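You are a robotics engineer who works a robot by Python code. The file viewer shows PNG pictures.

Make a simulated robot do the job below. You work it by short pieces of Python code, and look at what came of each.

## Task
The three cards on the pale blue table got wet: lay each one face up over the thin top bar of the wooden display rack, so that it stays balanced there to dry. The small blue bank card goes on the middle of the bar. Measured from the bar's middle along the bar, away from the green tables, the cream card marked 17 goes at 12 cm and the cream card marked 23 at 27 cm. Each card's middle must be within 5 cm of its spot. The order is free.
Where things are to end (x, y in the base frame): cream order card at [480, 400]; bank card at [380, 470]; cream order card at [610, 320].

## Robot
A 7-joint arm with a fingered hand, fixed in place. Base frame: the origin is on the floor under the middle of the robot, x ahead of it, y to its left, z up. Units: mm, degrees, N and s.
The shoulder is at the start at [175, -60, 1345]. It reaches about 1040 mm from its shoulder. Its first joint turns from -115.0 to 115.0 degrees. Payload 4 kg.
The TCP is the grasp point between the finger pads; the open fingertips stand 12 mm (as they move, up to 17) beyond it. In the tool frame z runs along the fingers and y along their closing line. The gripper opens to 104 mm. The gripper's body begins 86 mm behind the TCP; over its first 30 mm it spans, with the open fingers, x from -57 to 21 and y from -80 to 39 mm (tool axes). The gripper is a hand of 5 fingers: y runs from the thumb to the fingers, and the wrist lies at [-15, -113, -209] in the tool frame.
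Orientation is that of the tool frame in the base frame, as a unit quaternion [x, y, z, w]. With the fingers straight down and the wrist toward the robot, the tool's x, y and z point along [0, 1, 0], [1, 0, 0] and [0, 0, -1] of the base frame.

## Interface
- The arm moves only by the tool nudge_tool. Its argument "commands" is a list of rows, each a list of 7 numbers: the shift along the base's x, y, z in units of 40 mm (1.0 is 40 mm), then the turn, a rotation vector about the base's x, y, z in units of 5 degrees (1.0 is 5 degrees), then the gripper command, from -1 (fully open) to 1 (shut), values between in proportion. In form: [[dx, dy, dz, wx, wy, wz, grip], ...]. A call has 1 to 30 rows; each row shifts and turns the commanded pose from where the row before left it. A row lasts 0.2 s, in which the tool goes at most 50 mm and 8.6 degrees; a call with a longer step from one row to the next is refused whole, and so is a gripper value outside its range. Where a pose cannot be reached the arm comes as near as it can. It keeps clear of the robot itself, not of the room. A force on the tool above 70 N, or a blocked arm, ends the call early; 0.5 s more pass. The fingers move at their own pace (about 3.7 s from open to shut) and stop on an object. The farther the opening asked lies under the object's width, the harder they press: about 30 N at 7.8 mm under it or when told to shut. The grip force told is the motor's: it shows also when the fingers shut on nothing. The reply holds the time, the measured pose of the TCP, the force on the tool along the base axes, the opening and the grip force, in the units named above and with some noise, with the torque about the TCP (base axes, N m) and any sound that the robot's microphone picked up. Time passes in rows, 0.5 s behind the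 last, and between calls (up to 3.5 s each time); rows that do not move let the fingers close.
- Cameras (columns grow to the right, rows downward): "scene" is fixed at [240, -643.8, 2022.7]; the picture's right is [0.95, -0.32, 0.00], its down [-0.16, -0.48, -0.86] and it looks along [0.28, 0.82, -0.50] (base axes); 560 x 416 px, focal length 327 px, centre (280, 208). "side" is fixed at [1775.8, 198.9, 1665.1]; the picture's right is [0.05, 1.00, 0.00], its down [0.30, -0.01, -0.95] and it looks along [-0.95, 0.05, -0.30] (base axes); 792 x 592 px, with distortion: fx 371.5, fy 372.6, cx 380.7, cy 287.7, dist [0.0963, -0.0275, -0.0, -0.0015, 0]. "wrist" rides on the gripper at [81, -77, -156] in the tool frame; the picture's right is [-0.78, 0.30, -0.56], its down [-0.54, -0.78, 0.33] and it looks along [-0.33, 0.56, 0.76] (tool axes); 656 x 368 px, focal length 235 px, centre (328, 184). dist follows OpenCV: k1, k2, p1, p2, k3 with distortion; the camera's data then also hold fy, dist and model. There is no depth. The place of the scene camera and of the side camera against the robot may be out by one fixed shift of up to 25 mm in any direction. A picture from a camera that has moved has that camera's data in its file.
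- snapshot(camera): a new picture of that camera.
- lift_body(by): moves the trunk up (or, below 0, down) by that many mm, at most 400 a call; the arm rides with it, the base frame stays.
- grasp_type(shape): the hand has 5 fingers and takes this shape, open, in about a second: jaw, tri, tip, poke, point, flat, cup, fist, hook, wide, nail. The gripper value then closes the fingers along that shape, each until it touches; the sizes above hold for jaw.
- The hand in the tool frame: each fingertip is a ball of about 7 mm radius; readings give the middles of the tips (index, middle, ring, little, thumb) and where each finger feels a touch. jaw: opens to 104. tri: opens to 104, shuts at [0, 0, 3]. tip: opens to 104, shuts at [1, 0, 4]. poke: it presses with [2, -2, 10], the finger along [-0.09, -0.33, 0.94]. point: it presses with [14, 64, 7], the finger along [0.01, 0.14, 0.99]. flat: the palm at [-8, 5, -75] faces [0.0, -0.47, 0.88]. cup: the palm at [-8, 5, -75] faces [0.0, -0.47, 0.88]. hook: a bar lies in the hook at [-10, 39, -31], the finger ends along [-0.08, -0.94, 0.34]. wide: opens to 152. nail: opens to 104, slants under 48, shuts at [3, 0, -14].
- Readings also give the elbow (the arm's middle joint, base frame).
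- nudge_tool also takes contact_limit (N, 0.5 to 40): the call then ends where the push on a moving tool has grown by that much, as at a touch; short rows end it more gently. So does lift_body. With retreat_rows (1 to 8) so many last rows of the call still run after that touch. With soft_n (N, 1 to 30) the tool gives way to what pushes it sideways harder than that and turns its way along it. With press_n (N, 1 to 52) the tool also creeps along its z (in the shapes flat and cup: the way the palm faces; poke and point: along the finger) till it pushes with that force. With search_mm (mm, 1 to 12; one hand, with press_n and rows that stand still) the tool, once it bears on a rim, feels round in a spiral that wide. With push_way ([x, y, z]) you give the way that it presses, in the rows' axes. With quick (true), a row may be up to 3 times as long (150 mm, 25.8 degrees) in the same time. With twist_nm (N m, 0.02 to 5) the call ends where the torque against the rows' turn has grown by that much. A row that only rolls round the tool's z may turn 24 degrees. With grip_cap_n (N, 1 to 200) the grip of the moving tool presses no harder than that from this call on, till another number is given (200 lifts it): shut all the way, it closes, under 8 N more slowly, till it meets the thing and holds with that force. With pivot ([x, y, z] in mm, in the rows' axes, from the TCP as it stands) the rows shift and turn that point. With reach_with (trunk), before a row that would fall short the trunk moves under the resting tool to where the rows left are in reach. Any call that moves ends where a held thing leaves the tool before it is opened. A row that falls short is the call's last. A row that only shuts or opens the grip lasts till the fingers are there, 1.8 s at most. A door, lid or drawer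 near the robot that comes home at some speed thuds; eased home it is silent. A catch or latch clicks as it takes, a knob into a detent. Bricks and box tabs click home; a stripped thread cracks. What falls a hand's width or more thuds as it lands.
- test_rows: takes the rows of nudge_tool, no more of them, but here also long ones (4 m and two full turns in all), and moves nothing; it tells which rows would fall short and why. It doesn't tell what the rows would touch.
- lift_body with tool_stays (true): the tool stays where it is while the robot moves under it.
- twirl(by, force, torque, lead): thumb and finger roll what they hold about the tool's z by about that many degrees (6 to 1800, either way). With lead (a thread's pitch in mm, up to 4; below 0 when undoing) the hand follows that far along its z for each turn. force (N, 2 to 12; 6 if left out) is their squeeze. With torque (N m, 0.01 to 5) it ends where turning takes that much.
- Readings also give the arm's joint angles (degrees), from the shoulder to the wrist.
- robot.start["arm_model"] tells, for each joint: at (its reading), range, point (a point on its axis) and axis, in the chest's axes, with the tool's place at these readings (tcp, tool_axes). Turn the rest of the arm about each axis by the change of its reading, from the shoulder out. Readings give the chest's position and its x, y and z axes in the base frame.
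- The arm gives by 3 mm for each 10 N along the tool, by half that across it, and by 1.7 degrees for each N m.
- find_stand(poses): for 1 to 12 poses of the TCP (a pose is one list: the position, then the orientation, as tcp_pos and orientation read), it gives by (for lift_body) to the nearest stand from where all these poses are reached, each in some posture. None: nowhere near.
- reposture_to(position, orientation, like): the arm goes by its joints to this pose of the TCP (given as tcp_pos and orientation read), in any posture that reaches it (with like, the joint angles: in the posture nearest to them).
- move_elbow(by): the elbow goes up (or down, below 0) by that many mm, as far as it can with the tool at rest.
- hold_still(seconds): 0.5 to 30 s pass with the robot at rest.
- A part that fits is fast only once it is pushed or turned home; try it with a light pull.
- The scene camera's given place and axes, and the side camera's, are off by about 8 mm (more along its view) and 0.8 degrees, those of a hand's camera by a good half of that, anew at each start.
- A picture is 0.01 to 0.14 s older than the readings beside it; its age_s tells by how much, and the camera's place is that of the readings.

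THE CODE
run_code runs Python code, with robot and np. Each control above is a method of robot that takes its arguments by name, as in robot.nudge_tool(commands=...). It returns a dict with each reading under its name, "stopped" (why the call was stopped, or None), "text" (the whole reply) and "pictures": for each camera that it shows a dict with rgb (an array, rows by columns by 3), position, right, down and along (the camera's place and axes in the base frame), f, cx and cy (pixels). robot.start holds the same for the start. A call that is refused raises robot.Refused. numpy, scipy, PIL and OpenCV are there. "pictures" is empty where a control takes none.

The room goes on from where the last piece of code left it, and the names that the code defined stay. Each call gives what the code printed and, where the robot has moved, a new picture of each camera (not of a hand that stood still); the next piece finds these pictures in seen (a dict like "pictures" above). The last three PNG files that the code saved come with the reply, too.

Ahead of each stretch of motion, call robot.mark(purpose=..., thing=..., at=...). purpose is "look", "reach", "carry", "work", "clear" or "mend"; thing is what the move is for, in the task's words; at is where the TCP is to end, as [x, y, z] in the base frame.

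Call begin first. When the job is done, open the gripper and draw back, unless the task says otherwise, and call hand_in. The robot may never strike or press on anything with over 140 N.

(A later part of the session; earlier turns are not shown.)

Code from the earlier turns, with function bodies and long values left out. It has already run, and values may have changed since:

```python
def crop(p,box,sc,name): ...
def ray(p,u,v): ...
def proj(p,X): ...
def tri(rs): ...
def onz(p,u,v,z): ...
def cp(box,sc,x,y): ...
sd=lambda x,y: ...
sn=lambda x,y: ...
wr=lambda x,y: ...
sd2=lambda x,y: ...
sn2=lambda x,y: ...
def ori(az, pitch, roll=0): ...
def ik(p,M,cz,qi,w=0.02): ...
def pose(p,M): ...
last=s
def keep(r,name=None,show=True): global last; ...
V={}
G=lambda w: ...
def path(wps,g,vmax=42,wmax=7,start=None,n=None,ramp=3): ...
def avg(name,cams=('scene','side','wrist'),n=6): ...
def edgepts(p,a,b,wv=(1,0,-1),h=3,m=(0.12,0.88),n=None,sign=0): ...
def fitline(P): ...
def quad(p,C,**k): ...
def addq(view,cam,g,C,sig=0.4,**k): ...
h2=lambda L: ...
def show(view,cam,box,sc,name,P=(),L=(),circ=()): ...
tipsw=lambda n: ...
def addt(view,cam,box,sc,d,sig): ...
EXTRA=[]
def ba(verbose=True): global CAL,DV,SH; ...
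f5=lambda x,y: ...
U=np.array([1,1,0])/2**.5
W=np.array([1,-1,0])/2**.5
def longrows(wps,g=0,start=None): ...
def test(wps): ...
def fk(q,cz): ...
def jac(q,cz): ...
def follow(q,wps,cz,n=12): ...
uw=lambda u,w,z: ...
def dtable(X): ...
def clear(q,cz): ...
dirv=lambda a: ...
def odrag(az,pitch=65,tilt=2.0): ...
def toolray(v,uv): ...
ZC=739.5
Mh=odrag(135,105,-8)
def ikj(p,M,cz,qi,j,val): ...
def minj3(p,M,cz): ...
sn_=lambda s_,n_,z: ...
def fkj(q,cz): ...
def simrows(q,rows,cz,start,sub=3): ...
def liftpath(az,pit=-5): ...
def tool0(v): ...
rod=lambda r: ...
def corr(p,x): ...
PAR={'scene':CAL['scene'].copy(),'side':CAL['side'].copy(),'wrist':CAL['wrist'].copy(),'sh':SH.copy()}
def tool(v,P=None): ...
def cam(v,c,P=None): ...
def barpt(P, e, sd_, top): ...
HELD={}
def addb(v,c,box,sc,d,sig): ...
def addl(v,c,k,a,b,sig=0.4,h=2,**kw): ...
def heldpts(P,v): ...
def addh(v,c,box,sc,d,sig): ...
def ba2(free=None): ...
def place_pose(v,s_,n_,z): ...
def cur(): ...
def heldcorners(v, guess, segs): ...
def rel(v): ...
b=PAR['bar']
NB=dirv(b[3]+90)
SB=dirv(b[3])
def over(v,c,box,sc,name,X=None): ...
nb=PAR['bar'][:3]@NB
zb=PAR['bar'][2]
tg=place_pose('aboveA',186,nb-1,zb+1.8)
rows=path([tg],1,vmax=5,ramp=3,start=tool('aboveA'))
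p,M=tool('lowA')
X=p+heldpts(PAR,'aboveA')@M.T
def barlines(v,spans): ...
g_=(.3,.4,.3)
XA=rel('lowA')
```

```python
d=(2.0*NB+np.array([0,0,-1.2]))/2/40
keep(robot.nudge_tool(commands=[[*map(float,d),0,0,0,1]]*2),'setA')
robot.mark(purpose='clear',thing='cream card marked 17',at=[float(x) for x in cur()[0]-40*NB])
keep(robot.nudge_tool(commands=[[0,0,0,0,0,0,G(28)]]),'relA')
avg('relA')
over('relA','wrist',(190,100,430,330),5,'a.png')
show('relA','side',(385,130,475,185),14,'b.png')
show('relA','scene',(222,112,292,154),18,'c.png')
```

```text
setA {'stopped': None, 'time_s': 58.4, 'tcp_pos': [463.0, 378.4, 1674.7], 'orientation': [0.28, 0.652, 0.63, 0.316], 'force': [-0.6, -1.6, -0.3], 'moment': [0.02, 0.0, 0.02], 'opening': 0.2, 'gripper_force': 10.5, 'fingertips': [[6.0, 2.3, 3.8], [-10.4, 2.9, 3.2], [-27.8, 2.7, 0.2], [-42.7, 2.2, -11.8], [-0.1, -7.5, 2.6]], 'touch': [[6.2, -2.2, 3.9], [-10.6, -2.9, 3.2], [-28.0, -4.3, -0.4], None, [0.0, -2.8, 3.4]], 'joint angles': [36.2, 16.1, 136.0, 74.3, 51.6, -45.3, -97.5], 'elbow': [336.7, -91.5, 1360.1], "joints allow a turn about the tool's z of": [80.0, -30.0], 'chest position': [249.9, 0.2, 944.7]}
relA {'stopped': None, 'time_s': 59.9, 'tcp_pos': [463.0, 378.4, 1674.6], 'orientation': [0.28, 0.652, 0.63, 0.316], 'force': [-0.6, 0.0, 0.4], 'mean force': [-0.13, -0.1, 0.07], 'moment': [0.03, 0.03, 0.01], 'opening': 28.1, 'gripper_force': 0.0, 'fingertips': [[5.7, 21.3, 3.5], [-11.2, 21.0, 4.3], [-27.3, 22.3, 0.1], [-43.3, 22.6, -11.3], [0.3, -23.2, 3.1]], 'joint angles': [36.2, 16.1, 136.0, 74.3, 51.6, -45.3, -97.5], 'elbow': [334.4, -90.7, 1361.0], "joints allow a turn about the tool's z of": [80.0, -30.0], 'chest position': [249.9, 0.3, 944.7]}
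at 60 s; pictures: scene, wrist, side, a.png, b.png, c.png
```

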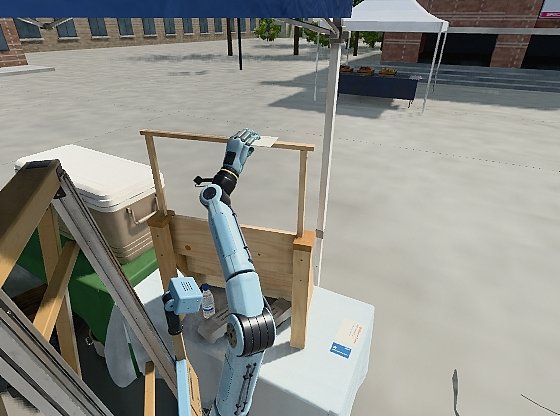

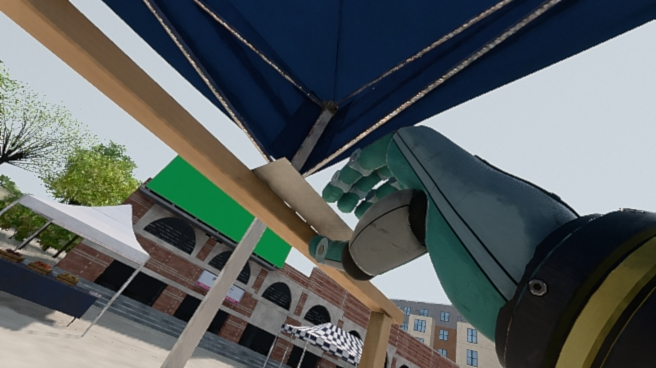

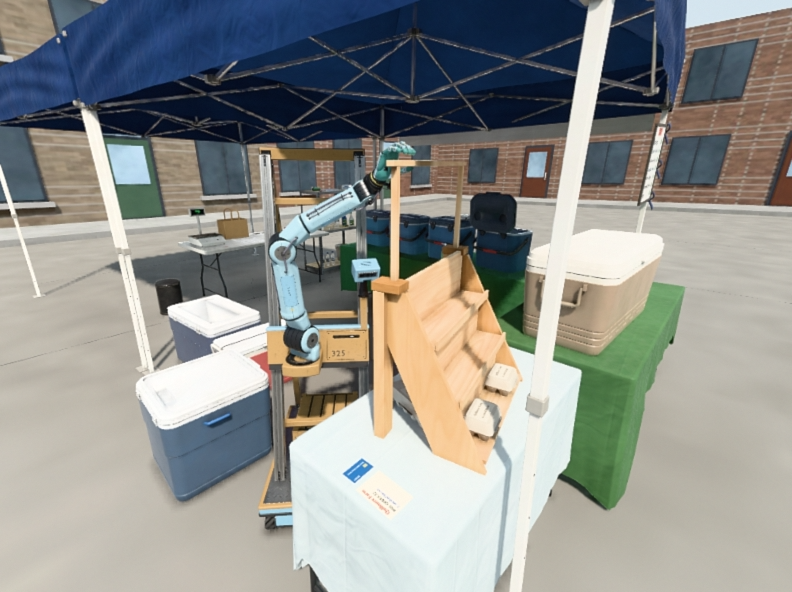

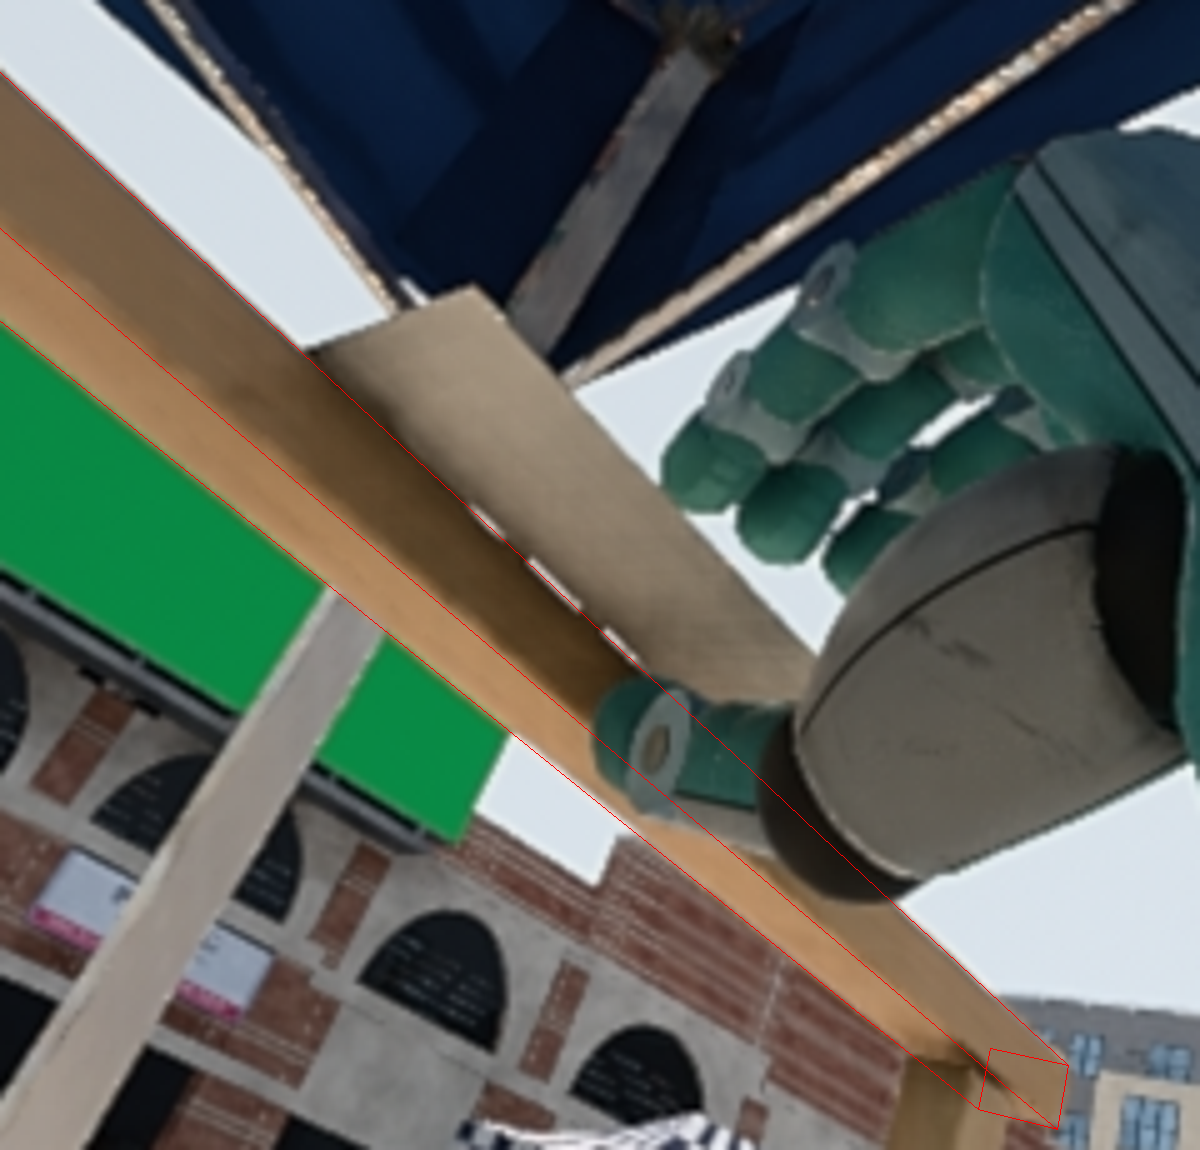

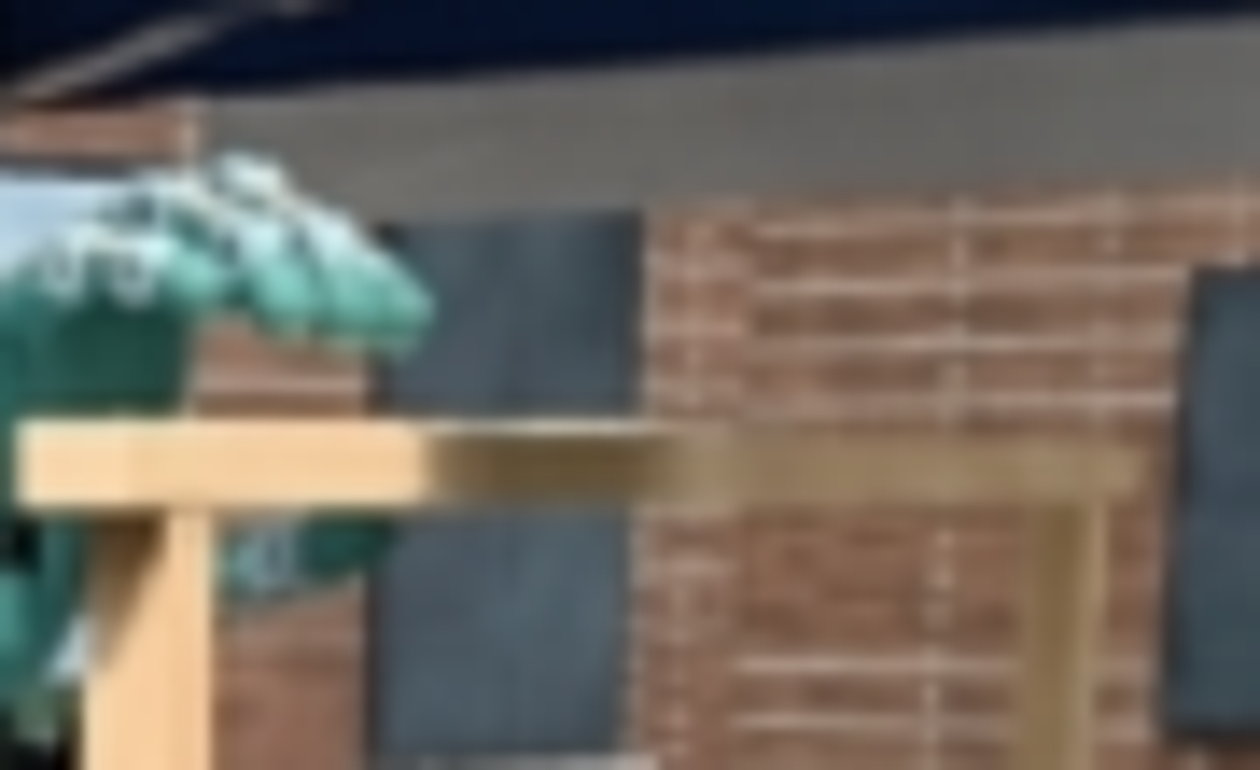

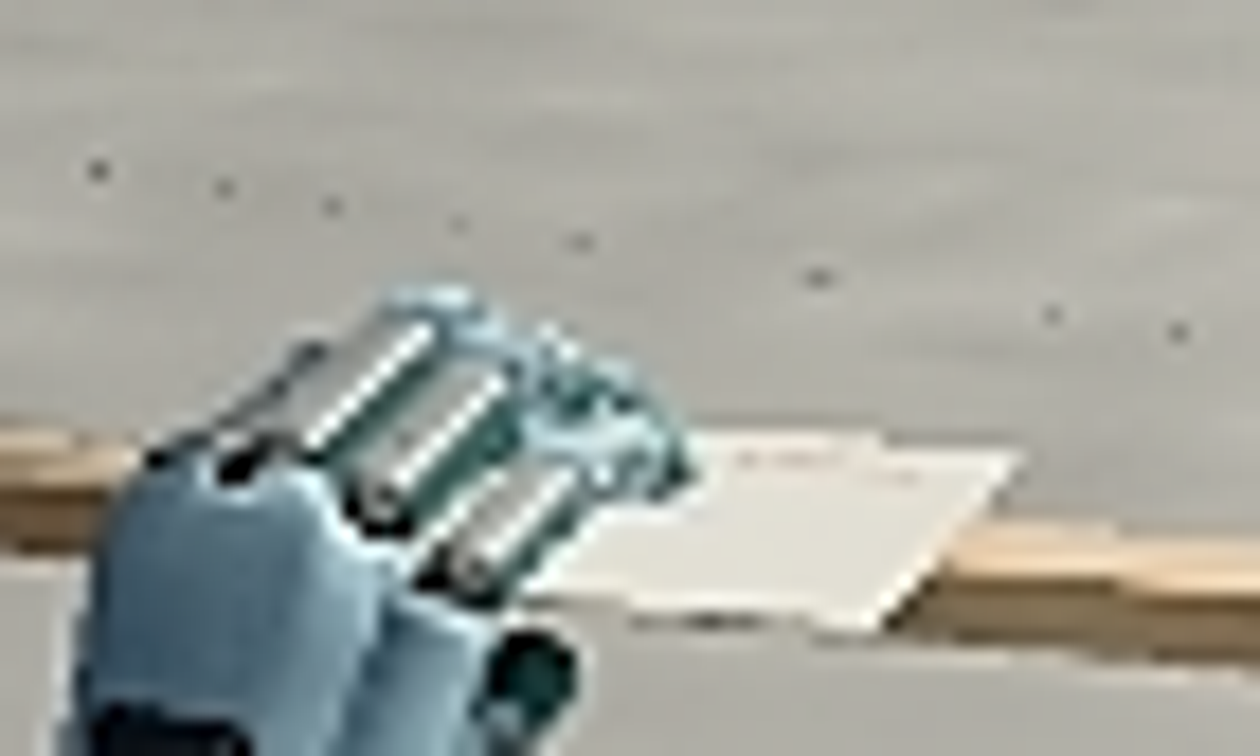

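```python
def outpath():
    p,M=cur(); s0=p@SB
    w=[(p-24*NB+2*SB,M),(p-42*NB+16*SB-[0,0,2],M)]
    if s0<260: w.append((sn_(310,522,1650),ori(40,0)))
    return w+[(sn_(510,485,1580),ori(42,0)),((785,75,1360),ori(59,5))]
st=cur()
wps=outpath()
rows=path(wps[:2],G(28),vmax=10,ramp=2)[:-1]
def endpose(rows,start):
    p,M=start
    for r in rows: p=p+np.array(r[:3])*40;M=rod(np.array(r[3:6])*5)@M
    return p,M
rows+=path(wps[2:],G(28),vmax=42,ramp=3,start=endpose(rows,st))
print(len(rows),robot.test_rows(commands=rows)['text'][:200])
Q,e=simrows(last['joint angles'],rows,945,st); print(Q[::2],e)
NI=np.array([10.3,21.7,11.9])
hb=uw(700.8,379,ZC+5)-Mh@NI
w2=[((800,110,1130),odrag(95,50,-2)),(hb+[0,0,130],Mh)]
rows2=path(w2,G(28),start=endpose(rows,st)); Q2,e=simrows(Q[-1],rows2,945,endpose(rows,st)); print(len(rows2));print(Q2[::2],Q2[-1],e)
test(wps+w2)
for cz in (945,895,845):
  for nm,u,uh,az in (('bank',700,700,112),('B',778,822,95)):
    w=[(uw(uh,379,ZC)-Mh@NI,Mh),(uw(uh,445,ZC)-Mh@NI,Mh),(uw(u,545,792),ori((az+125)/2-5,58)),(uw(u-15,565,760),ori(az,18)),(uw(u-15,555,742),ori(az,-3)),(uw(u,523,742),ori(az,-3))]
    qs=follow(Q2[-1],w,cz,6); print(cz,nm,[clear(q,cz) for q in qs],qs[-2],qs[-1],fk(qs[-1],cz)[2][3])
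```

```text
21 every row is in reach
fingertips at the last pose, as now bent (base frame): [[783.0, 84.0, 1380.0], [797.0, 75.0, 1380.0], [810.0, 63.0, 1381.0], [817.0, 45.0, 1383.0], [785.0, 76.0, 1336.0]]
[[  36.5   17.   137.3   75.3   51.1  -46.2  -97.9]
 [  37.4   19.3  141.7   77.3   50.8  -48.6 -100.5]
 [  38.4   22.   145.1   79.5   50.2  -50.1 -102.5]
 [  39.5   26.5  145.4   82.5   47.9  -49.5 -101.4]
 [  41.6   35.2  145.6   87.6   43.9  -47.4 -100. ]
 [  44.4   43.9  145.9   91.1   42.5  -42.  -102.3]
 [  47.1   52.1  144.9   93.3   42.   -35.5 -105. ]
 [  49.    60.8  142.    96.    42.9  -26.3 -107.6]
 [  51.4   69.   137.6   99.9   45.1  -16.1 -109.9]
 [  53.4   76.5  132.2  104.2   45.1   -7.5 -111.7]
 [  54.    80.   129.3  106.3   44.6   -3.8 -112.6]] 0.00042784497467959943
20
[[  56.2   77.7  126.5  105.7   46.     0.4 -111.7]
 [  62.7   67.2  113.9  102.1   46.4   19.5 -104.6]
 [  62.6   59.4  102.9   96.9   40.3   36.3  -96.6]
 [  57.9   54.9   93.8   91.4   33.2   49.2  -91.2]
 [  50.8   52.5   85.7   85.9   25.7   59.9  -87.3]
 [  44.8   51.3   80.5   83.7   17.5   64.9  -89.5]
 [  38.8   49.9   76.    83.7    9.1   66.4  -92.8]
 [  31.9   48.3   71.3   84.8    0.6   65.7  -95.1]
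 [  23.8   46.9   65.9   86.5   -8.2   63.7  -95.6]
 [  15.8   46.3   60.7   87.9  -16.    61.7  -94.4]] [ 14.1  46.2  59.6  88.2 -17.6  61.3 -94. ] 0.0004936774449752601
every row is in reach

945 bank [186, 186, 228, 174, 101, 104] [  19.1  113.5   82.6   32.4   29.2  109.1 -105.1] [  20.5  113.6   81.8   40.1   28.2  103.6 -108.7] [ 623.6 -157.2  770.7]
945 B [186, 186, 223, 165, 84, 82] [  17.3  115.8   90.3   34.3   26.7   92.7 -115.2] [  18.   116.5   89.9   40.6   26.3   87.8 -118.3] [ 621.2 -138.5  756.6]
895 bank [186, 186, 228, 194, 148, 141] [  26.7  109.5   80.9   48.4   29.8  100.3 -106.8] [  26.6  109.7   80.7   53.4   29.4   96.  -109.7] [ 629.7 -201.5  746.6]
895 B [186, 186, 223, 181, 127, 118] [  24.6  113.2   89.3   49.5   27.    83.6 -116.2] [  24.1  113.9   89.3   53.8   27.    79.6 -118.9] [ 627.1 -181.3  723.8]
845 bank [186, 186, 228, 206, 176, 160] [  31.1  105.5   80.7   58.5   31.7   94.2 -107.1] [  30.5  105.8   80.6   62.7   31.6   90.3 -109.9] [ 636.2 -231.4  724. ]
845 B [186, 186, 223, 195, 154, 141] [  29.   110.2   89.3   59.5   28.4   77.  -116.2] [  28.   110.9   89.4   63.    28.6   73.3 -118.9] [ 634.4 -210.2  694.1]
at 60 s; pictures: scene, wrist, side
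```

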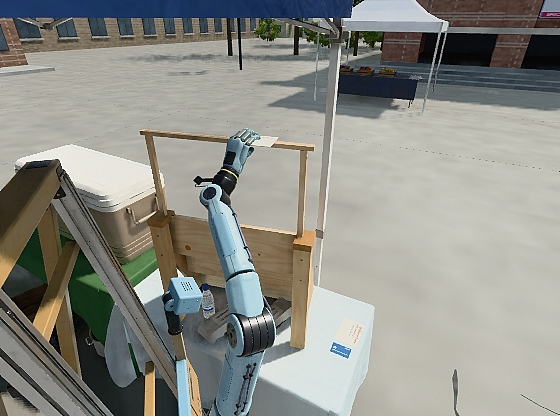

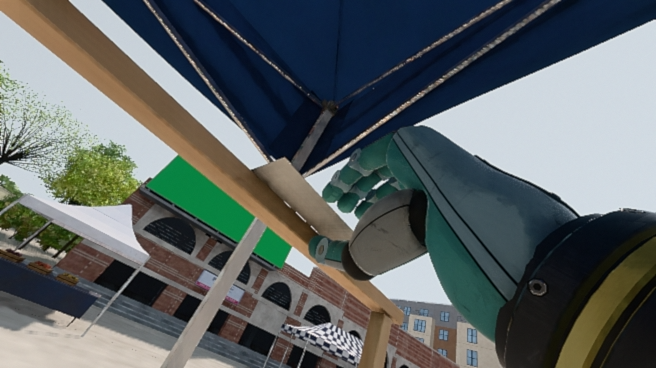

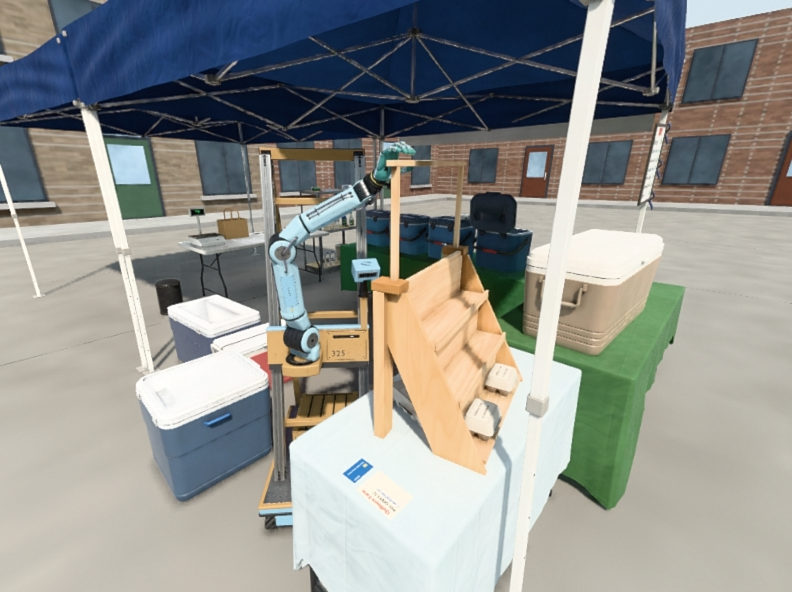

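```python
keep(robot.nudge_tool(commands=rows),'downA')
if not last['stopped']:
    w2=[((800,110,1130),odrag(95,50,-2)),(hb+[0,0,160]+20*W,odrag(130,98,-7)),(hb+[0,0,56],Mh)]
    rows2=path(w2,G(28),wmax=7.5)
    t=robot.test_rows(commands=rows2)['text']; print(len(rows2),t[:150])
    Q2,e=simrows(last['joint angles'],rows2,945,cur()); print(Q2[::4],Q2[-1],e)
    show('downA','scene',(222,112,322,162),12,'c.png')
    if 'every row' in t and abs(Q2[-1][4])<50:
        robot.mark(purpose='reach',thing='blue bank card',at=[float(x) for x in hb-[0,0,5]])
        keep(robot.nudge_tool(commands=rows2),'overb0')
        if not last['stopped']:
            keep(robot.lift_body(by=-50),'overb')
            avg('overb',('wrist',))
            crop(V['overb']['pics']['wrist'],(190,110,470,350),5,'a.png')
```

```text
downA {'stopped': None, 'time_s': 65.3, 'tcp_pos': [785.9, 78.0, 1359.4], 'orientation': [0.196, 0.711, 0.651, 0.18], 'force': [-0.4, 0.3, 0.1], 'moment': [0.0, -0.02, 0.01], 'opening': 27.9, 'gripper_force': 0.0, 'fingertips': [[5.7, 21.3, 3.5], [-11.2, 21.0, 4.3], [-27.3, 22.3, 0.1], [-42.8, 23.5, -11.7], [-0.2, -21.6, 2.7]], 'joint angles': [53.7, 79.7, 129.5, 106.2, 45.3, -3.9, -113.3], 'elbow': [516.1, -374.2, 1045.8], "joints allow a turn about the tool's z of": [360.0, -170.0], 'chest position': [248.7, -1.5, 943.5]}
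20 every row is in reach
fingertips at the last pose, as now bent (base frame): [[765.0, 229.0, 808.0], [777.0, 241.0, 811.0], [787.0, 254.0, 816.0], [79
[[  56.2   77.4  126.1  105.5   46.8    1.  -112.4]
 [  61.9   58.1  100.9   95.9   39.5   39.2  -95.8]
 [  48.1   51.8   83.    84.3   23.1   62.9  -87.4]
 [  32.4   48.8   72.4   81.3    4.7   68.3  -92.3]
 [  16.1   48.6   60.7   84.7  -14.3   64.   -94.4]] [ 12.7  50.8  56.   92.  -20.9  53.7 -94.2] 0.0006028759523652009
overb0 {'stopped': None, 'time_s': 70.5, 'tcp_pos': [781.3, 219.6, 818.5], 'orientation': [-0.37, 0.917, -0.093, 0.113], 'force': [0.1, -0.5, -0.2], 'moment': [0.05, -0.01, 0.01], 'opening': 27.8, 'gripper_force': 0.1, 'fingertips': [[5.7, 21.3, 3.5], [-11.2, 21.0, 4.3], [-27.3, 22.3, 0.1], [-42.8, 23.5, -11.7], [-0.2, -21.6, 2.7]], 'joint angles': [13.1, 50.5, 56.4, 92.4, -20.8, 53.6, -94.3], 'elbow': [587.0, -108.4, 1194.7], "joints allow a turn about the tool's z of": [360.0, -120.0], 'chest position': [250.0, 0.4, 943.9]}
overb {'stopped': None, 'time_s': 71.7, 'tcp_pos': [781.7, 218.8, 767.6], 'orientation': [-0.37, 0.917, -0.093, 0.113], 'force': [-0.1, -0.5, -0.5], 'moment': [0.01, 0.02, -0.01], 'opening': 27.8, 'gripper_force': 0.1, 'fingertips': [[5.7, 21.3, 3.5], [-11.2, 21.0, 4.3], [-27.3, 22.3, 0.1], [-42.8, 23.5, -11.7], [-0.2, -21.6, 2.7]], 'joint angles': [12.2, 48.4, 54.0, 94.1, -17.7, 52.0, -96.0], 'elbow': [589.7, -99.1, 1158.7], 'chest position': [257.3, -0.2, 895.0]}
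at 72 s; pictures: scene, wrist, side, c.png, a.png
```

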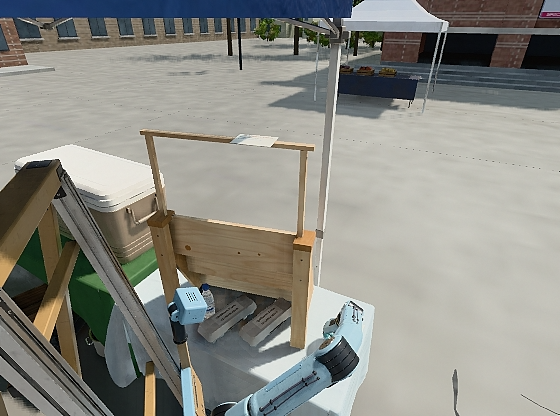

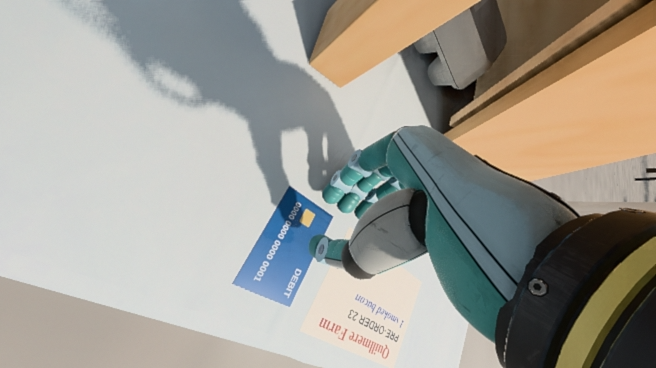

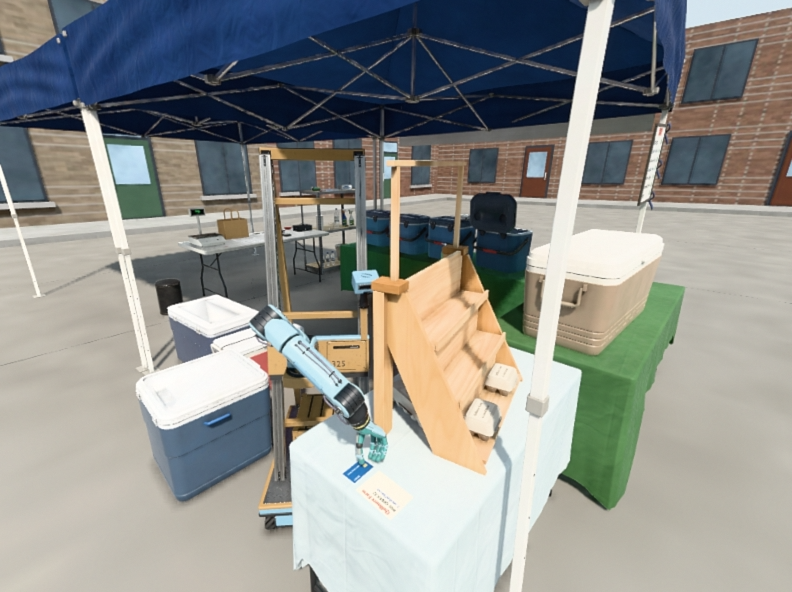

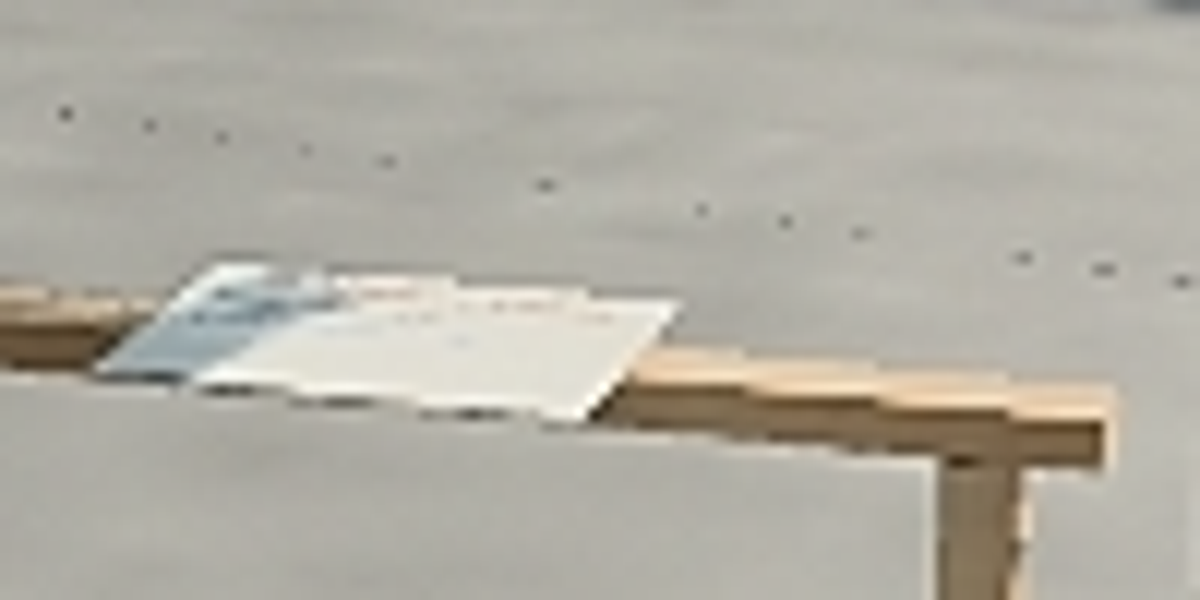

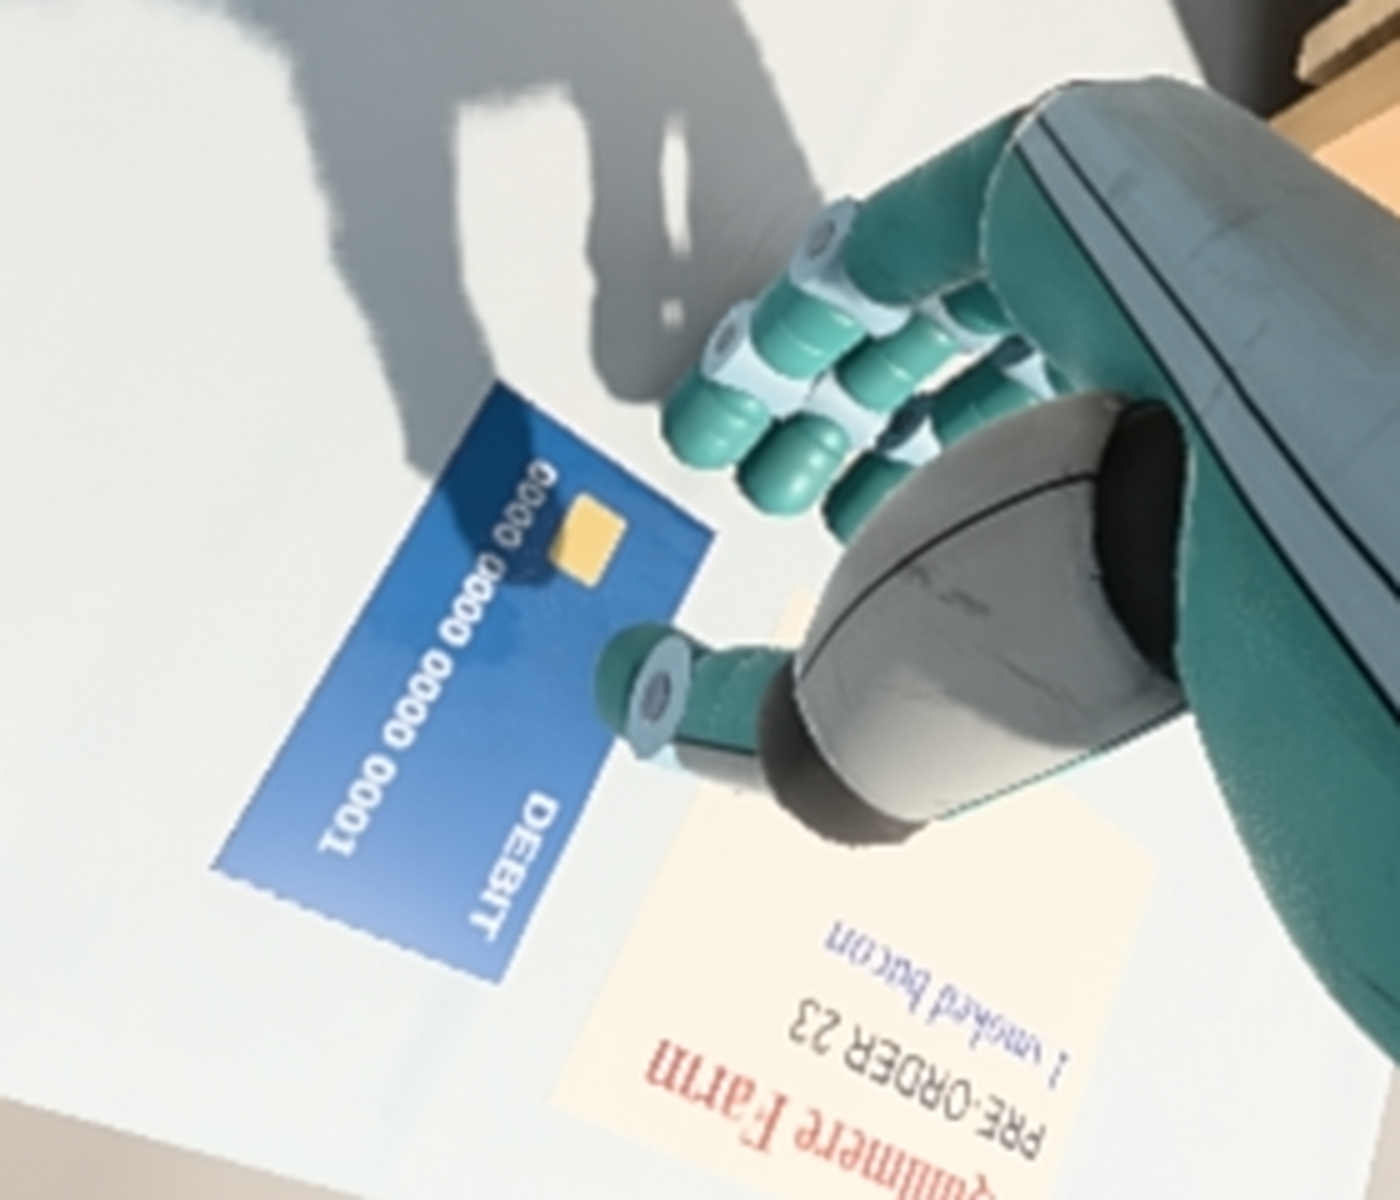

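```python
def uwc(v,box,sc,L,z=740.3):
    c=cam(v,'wrist'); X=np.array([onz(c,*cp(box,sc,*xy),z) for xy in L]); return np.c_[X@U,X@W]
Xb=uwc('overb',(190,110),5,[(498,378),(718,533),(500,987),(208,867)]); print(Xb,Xb.mean(0))
print(uwc('overb',(190,110),5,[(797,582),(1158,860),(548,1103)]))
p,M=tool('overb'); N=p+M@NI; print('nail',N@U,N@W,N[2])
du=Xb.mean(0)[0]+1.0-N@U; dw=Xb[:2,1].mean()-6-N@W; print(du,dw)
assert abs(du)<5 and abs(dw)<6
d=du*U+dw*W
rows=[[d[0]/120,d[1]/120,-2/40,0,0,0,G(28)]]*3+[[0,0,-1.2/40,0,0,0,G(28)]]*7
keep(robot.nudge_tool(commands=rows,contact_limit=2.5),'hookb')
if last['stopped']:
    p,M=cur()
    robot.mark(purpose='work',thing='blue bank card',at=[float(x) for x in p+66*W])
    keep(robot.nudge_tool(commands=path([(p+44*W,M)],G(28),vmax=3.5,ramp=2),press_n=2,push_way=[0,0,-1]),'pushb1')
    avg('pushb1',('wrist',))
    crop(V['pushb1']['pics']['wrist'],(190,110,470,350),5,'a.png')
```

```text
[[673.3 387.5]
 [727.1 387.7]
 [727.  472.9]
 [672.5 472.4]] [700.  430.1]
[[749.  386.7]
 [888.4 391.9]
 [745.9 486.4]]
nail 699.639023239882 380.481556081562 750.0815698631133
1.343955384296919 1.1219724895200898
hookb {'stopped': "stopped in row 10: the force on the tool changed by as much as was asked; the commanded pose now lies on the row's line, as far along as the tool got", 'time_s': 74.2, 'tcp_pos': [782.5, 218.6, 757.8], 'orientation': [-0.37, 0.917, -0.092, 0.113], 'force': [0.6, -0.4, 3.2], 'moment': [0.01, 0.03, 0.0], 'opening': 28.0, 'gripper_force': 0.1, 'fingertips': [[5.7, 21.3, 3.5], [-11.2, 21.0, 4.3], [-27.3, 22.3, 0.1], [-42.8, 23.5, -11.7], [-0.2, -21.6, 2.7]], 'touch': [[10.4, 21.0, 11.7], None, None, None, None], 'joint angles': [11.9, 49.3, 53.4, 94.1, -18.2, 51.2, -96.1], 'elbow': [592.6, -98.5, 1151.8], "joints allow a turn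 about the tool's z of": [360.0, -120.0], 'chest position': [257.2, -0.3, 895.2], 'stopped in row 10': "the force on the tool changed by as much as was asked; the commanded pose now lies on the row's line, as far along as the tool got"}
pushb1 {'stopped': None, 'time_s': 77.3, 'tcp_pos': [814.6, 187.8, 758.2], 'orientation': [-0.37, 0.917, -0.093, 0.113], 'force': [-0.5, -0.5, 0.5], 'moment': [0.02, 0.02, -0.03], 'opening': 29.0, 'gripper_force': 0.1, 'fingertips': [[5.7, 21.3, 3.5], [-11.2, 21.0, 4.3], [-27.3, 22.3, 0.1], [-42.8, 23.5, -11.7], [-0.2, -21.6, 2.7]], 'touch': [[10.2, 22.0, 12.3], None, None, None, None], 'joint angles': [14.3, 51.1, 53.2, 90.3, -18.6, 54.7, -99.8], 'elbow': [599.0, -116.4, 1143.6], "joints allow a turn about the tool's z of": [360.0, -120.0], 'chest position': [257.2, -0.3, 895.1]}
at 77 s; pictures: scene, wrist, side, a.png
```

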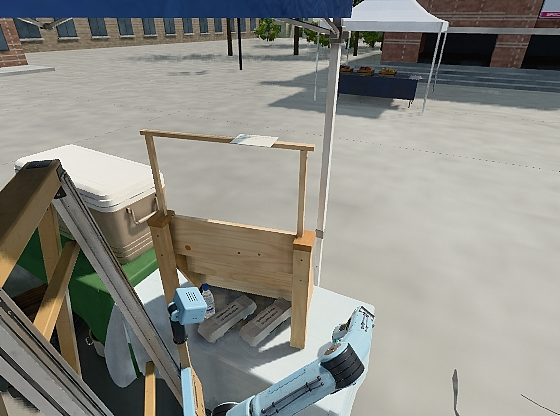

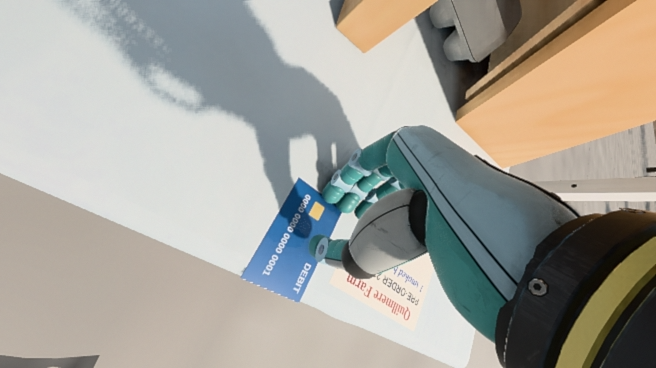

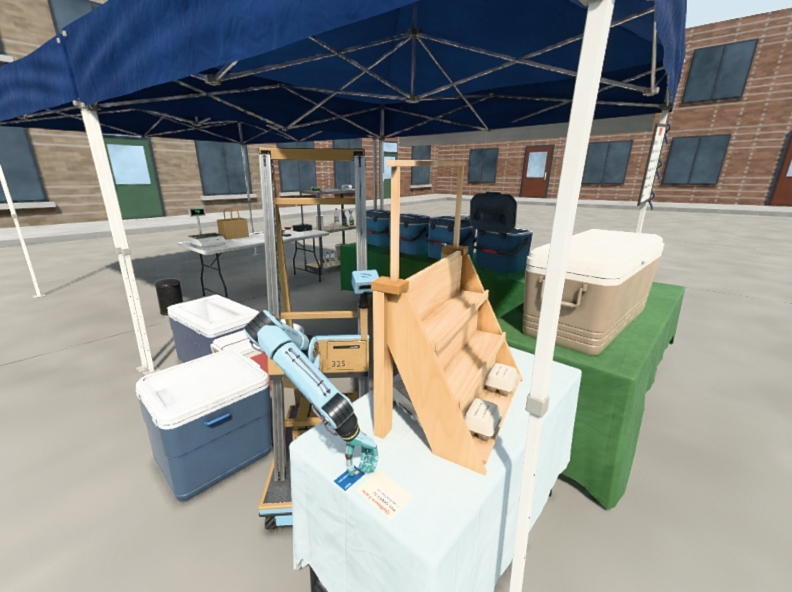

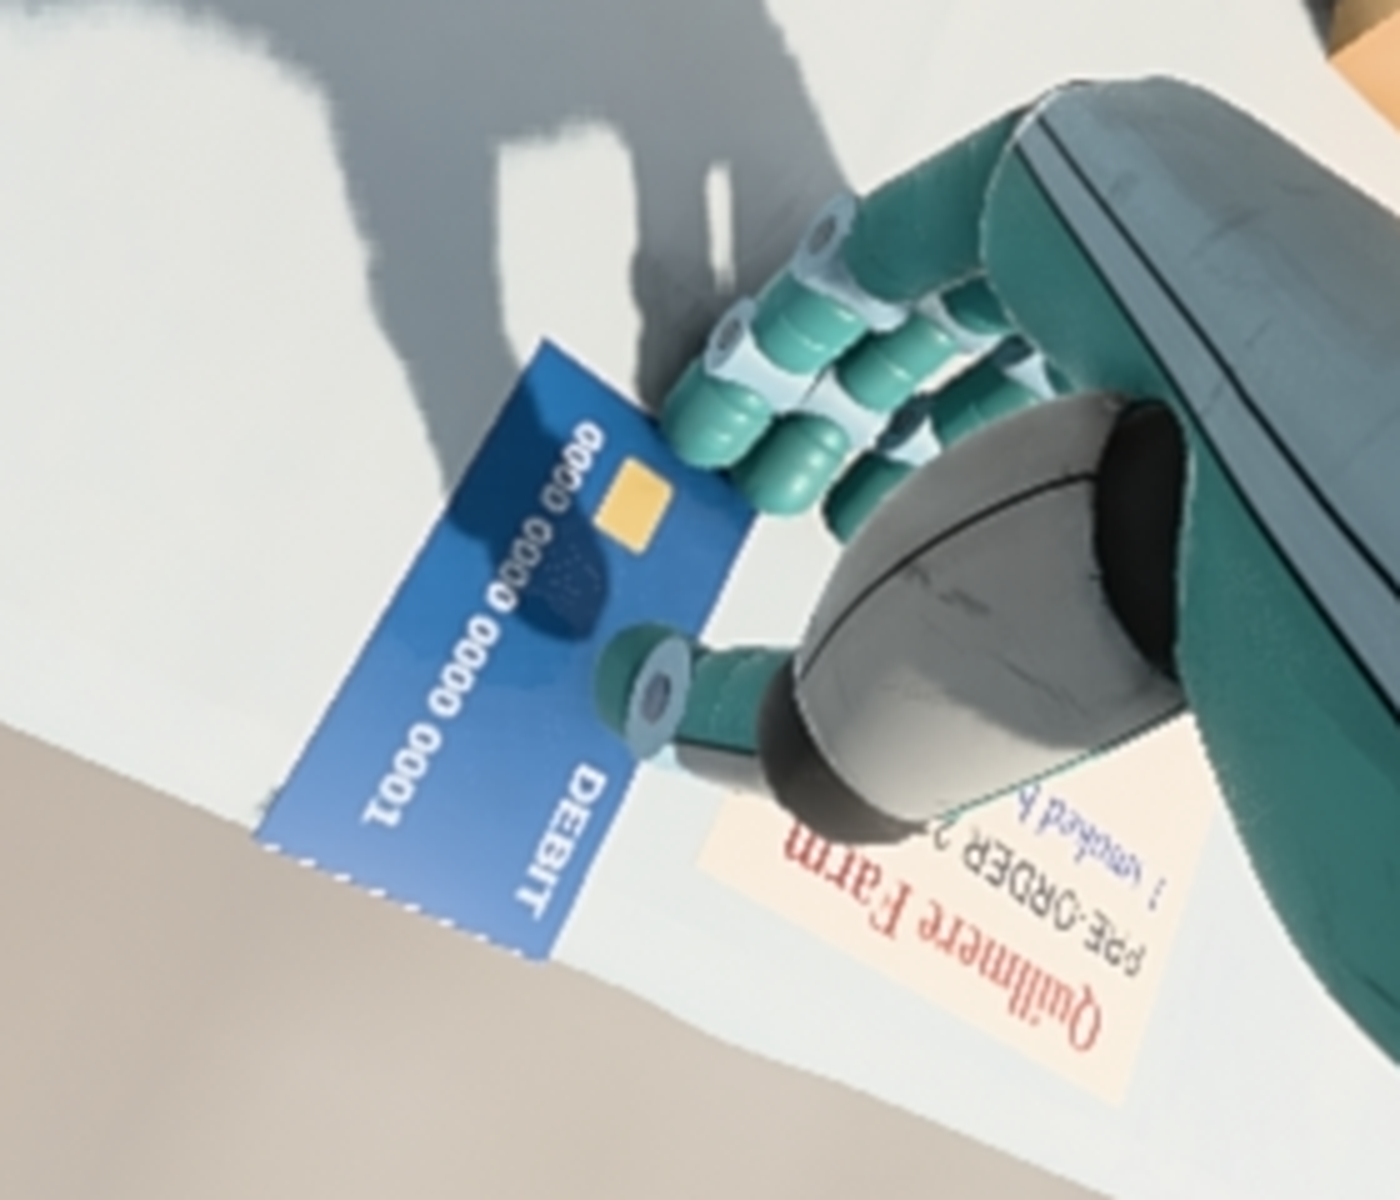

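```python
Xb=uwc('pushb1',(190,110),5,[(544,337),(546,967),(251,838),(697,858),(1122,1106)]); print(Xb); cb=Xb[:2].mean(0); print(cb)
dW=491.5-cb[1]; assert 15<dW<30
p,M=cur()
keep(robot.nudge_tool(commands=path([(p+dW*W,M)],G(28),vmax=3.5,ramp=2),press_n=2,push_way=[0,0,-1]),'pushb2')
avg('pushb2',('wrist',))
crop(V['pushb2']['pics']['wrist'],(190,110,470,350),5,'a.png')
def swing(u,az,zp=742.5,pit=-3):
    p,M=cur(); back=-dirv(az)
    fin=uw(u,523.5,zp)
    return [(p-4*W+[0,0,8],M),(p+10*W+[0,0,28],odrag(131,95,-6)),(uw(u-4,543,792),ori(az+8,58)),(fin+back*42/(back@W)+[0,0,18],ori(az,18)),(fin+back*34/(back@W),ori(az,pit))],(fin,ori(az,pit))
for az in (110,114,118):
    wps,fin=swing(699,az)
    rows=path(wps,G(28),vmax=22,wmax=7.5)
    Q,e=simrows(last['joint angles'],rows,895,cur()); print(az,len(rows),robot.test_rows(commands=rows)['text'][:120],Q[-1],e,[clear(q,895) for q in Q[-8:]])
```

```text
[[674.3 425.5]
 [728.2 511.2]
 [673.7 510.6]
 [747.3 486.2]
 [888.  491.8]]
[701.2 468.3]
pushb2 {'stopped': None, 'time_s': 79.6, 'tcp_pos': [829.8, 170.8, 758.3], 'orientation': [-0.371, 0.917, -0.092, 0.113], 'force': [-0.4, -1.1, -0.5], 'moment': [-0.01, 0.0, 0.0], 'opening': 29.7, 'gripper_force': 0.1, 'fingertips': [[5.7, 21.3, 3.5], [-11.2, 21.0, 4.3], [-27.3, 22.3, 0.1], [-42.8, 23.5, -11.7], [-0.2, -21.6, 2.7]], 'joint angles': [15.3, 52.2, 52.9, 87.8, -18.8, 56.8, -101.8], 'elbow': [604.4, -122.2, 1135.3], "joints allow a turn about the tool's z of": [360.0, -110.0], 'chest position': [257.3, -0.3, 895.1]}
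110 18 every row is in reach
fingertips at the last pose, as now bent (base frame): [[871.0, 90.0, 764.0], [887.0, 96.0, 764.0] [  28.1  108.1   77.5   50.8   32.8   98.9 -109.7] 0.00012950691405747564 [226, 224, 221, 209, 192, 175, 163, 158]
114 18 every row is in reach
fingertips at the last pose, as now bent (base frame): [[873.0, 92.0, 764.0], [888.0, 99.0, 764.0] [  24.3  107.9   77.4   44.6   33.7  104.2 -106.1] 0.00015100860104448385 [229, 218, 203, 190, 171, 153, 142, 136]
118 18 every row is in reach
fingertips at the last pose, as now bent (base frame): [[875.0, 93.0, 764.0], [890.0, 101.0, 764.0 [  20.   108.    77.8   37.4   34.6  109.8 -101.9] 0.00023293738435979013 [213, 197, 180, 166, 145, 126, 114, 109]
at 80 s; pictures: scene, wrist, side, a.png
```

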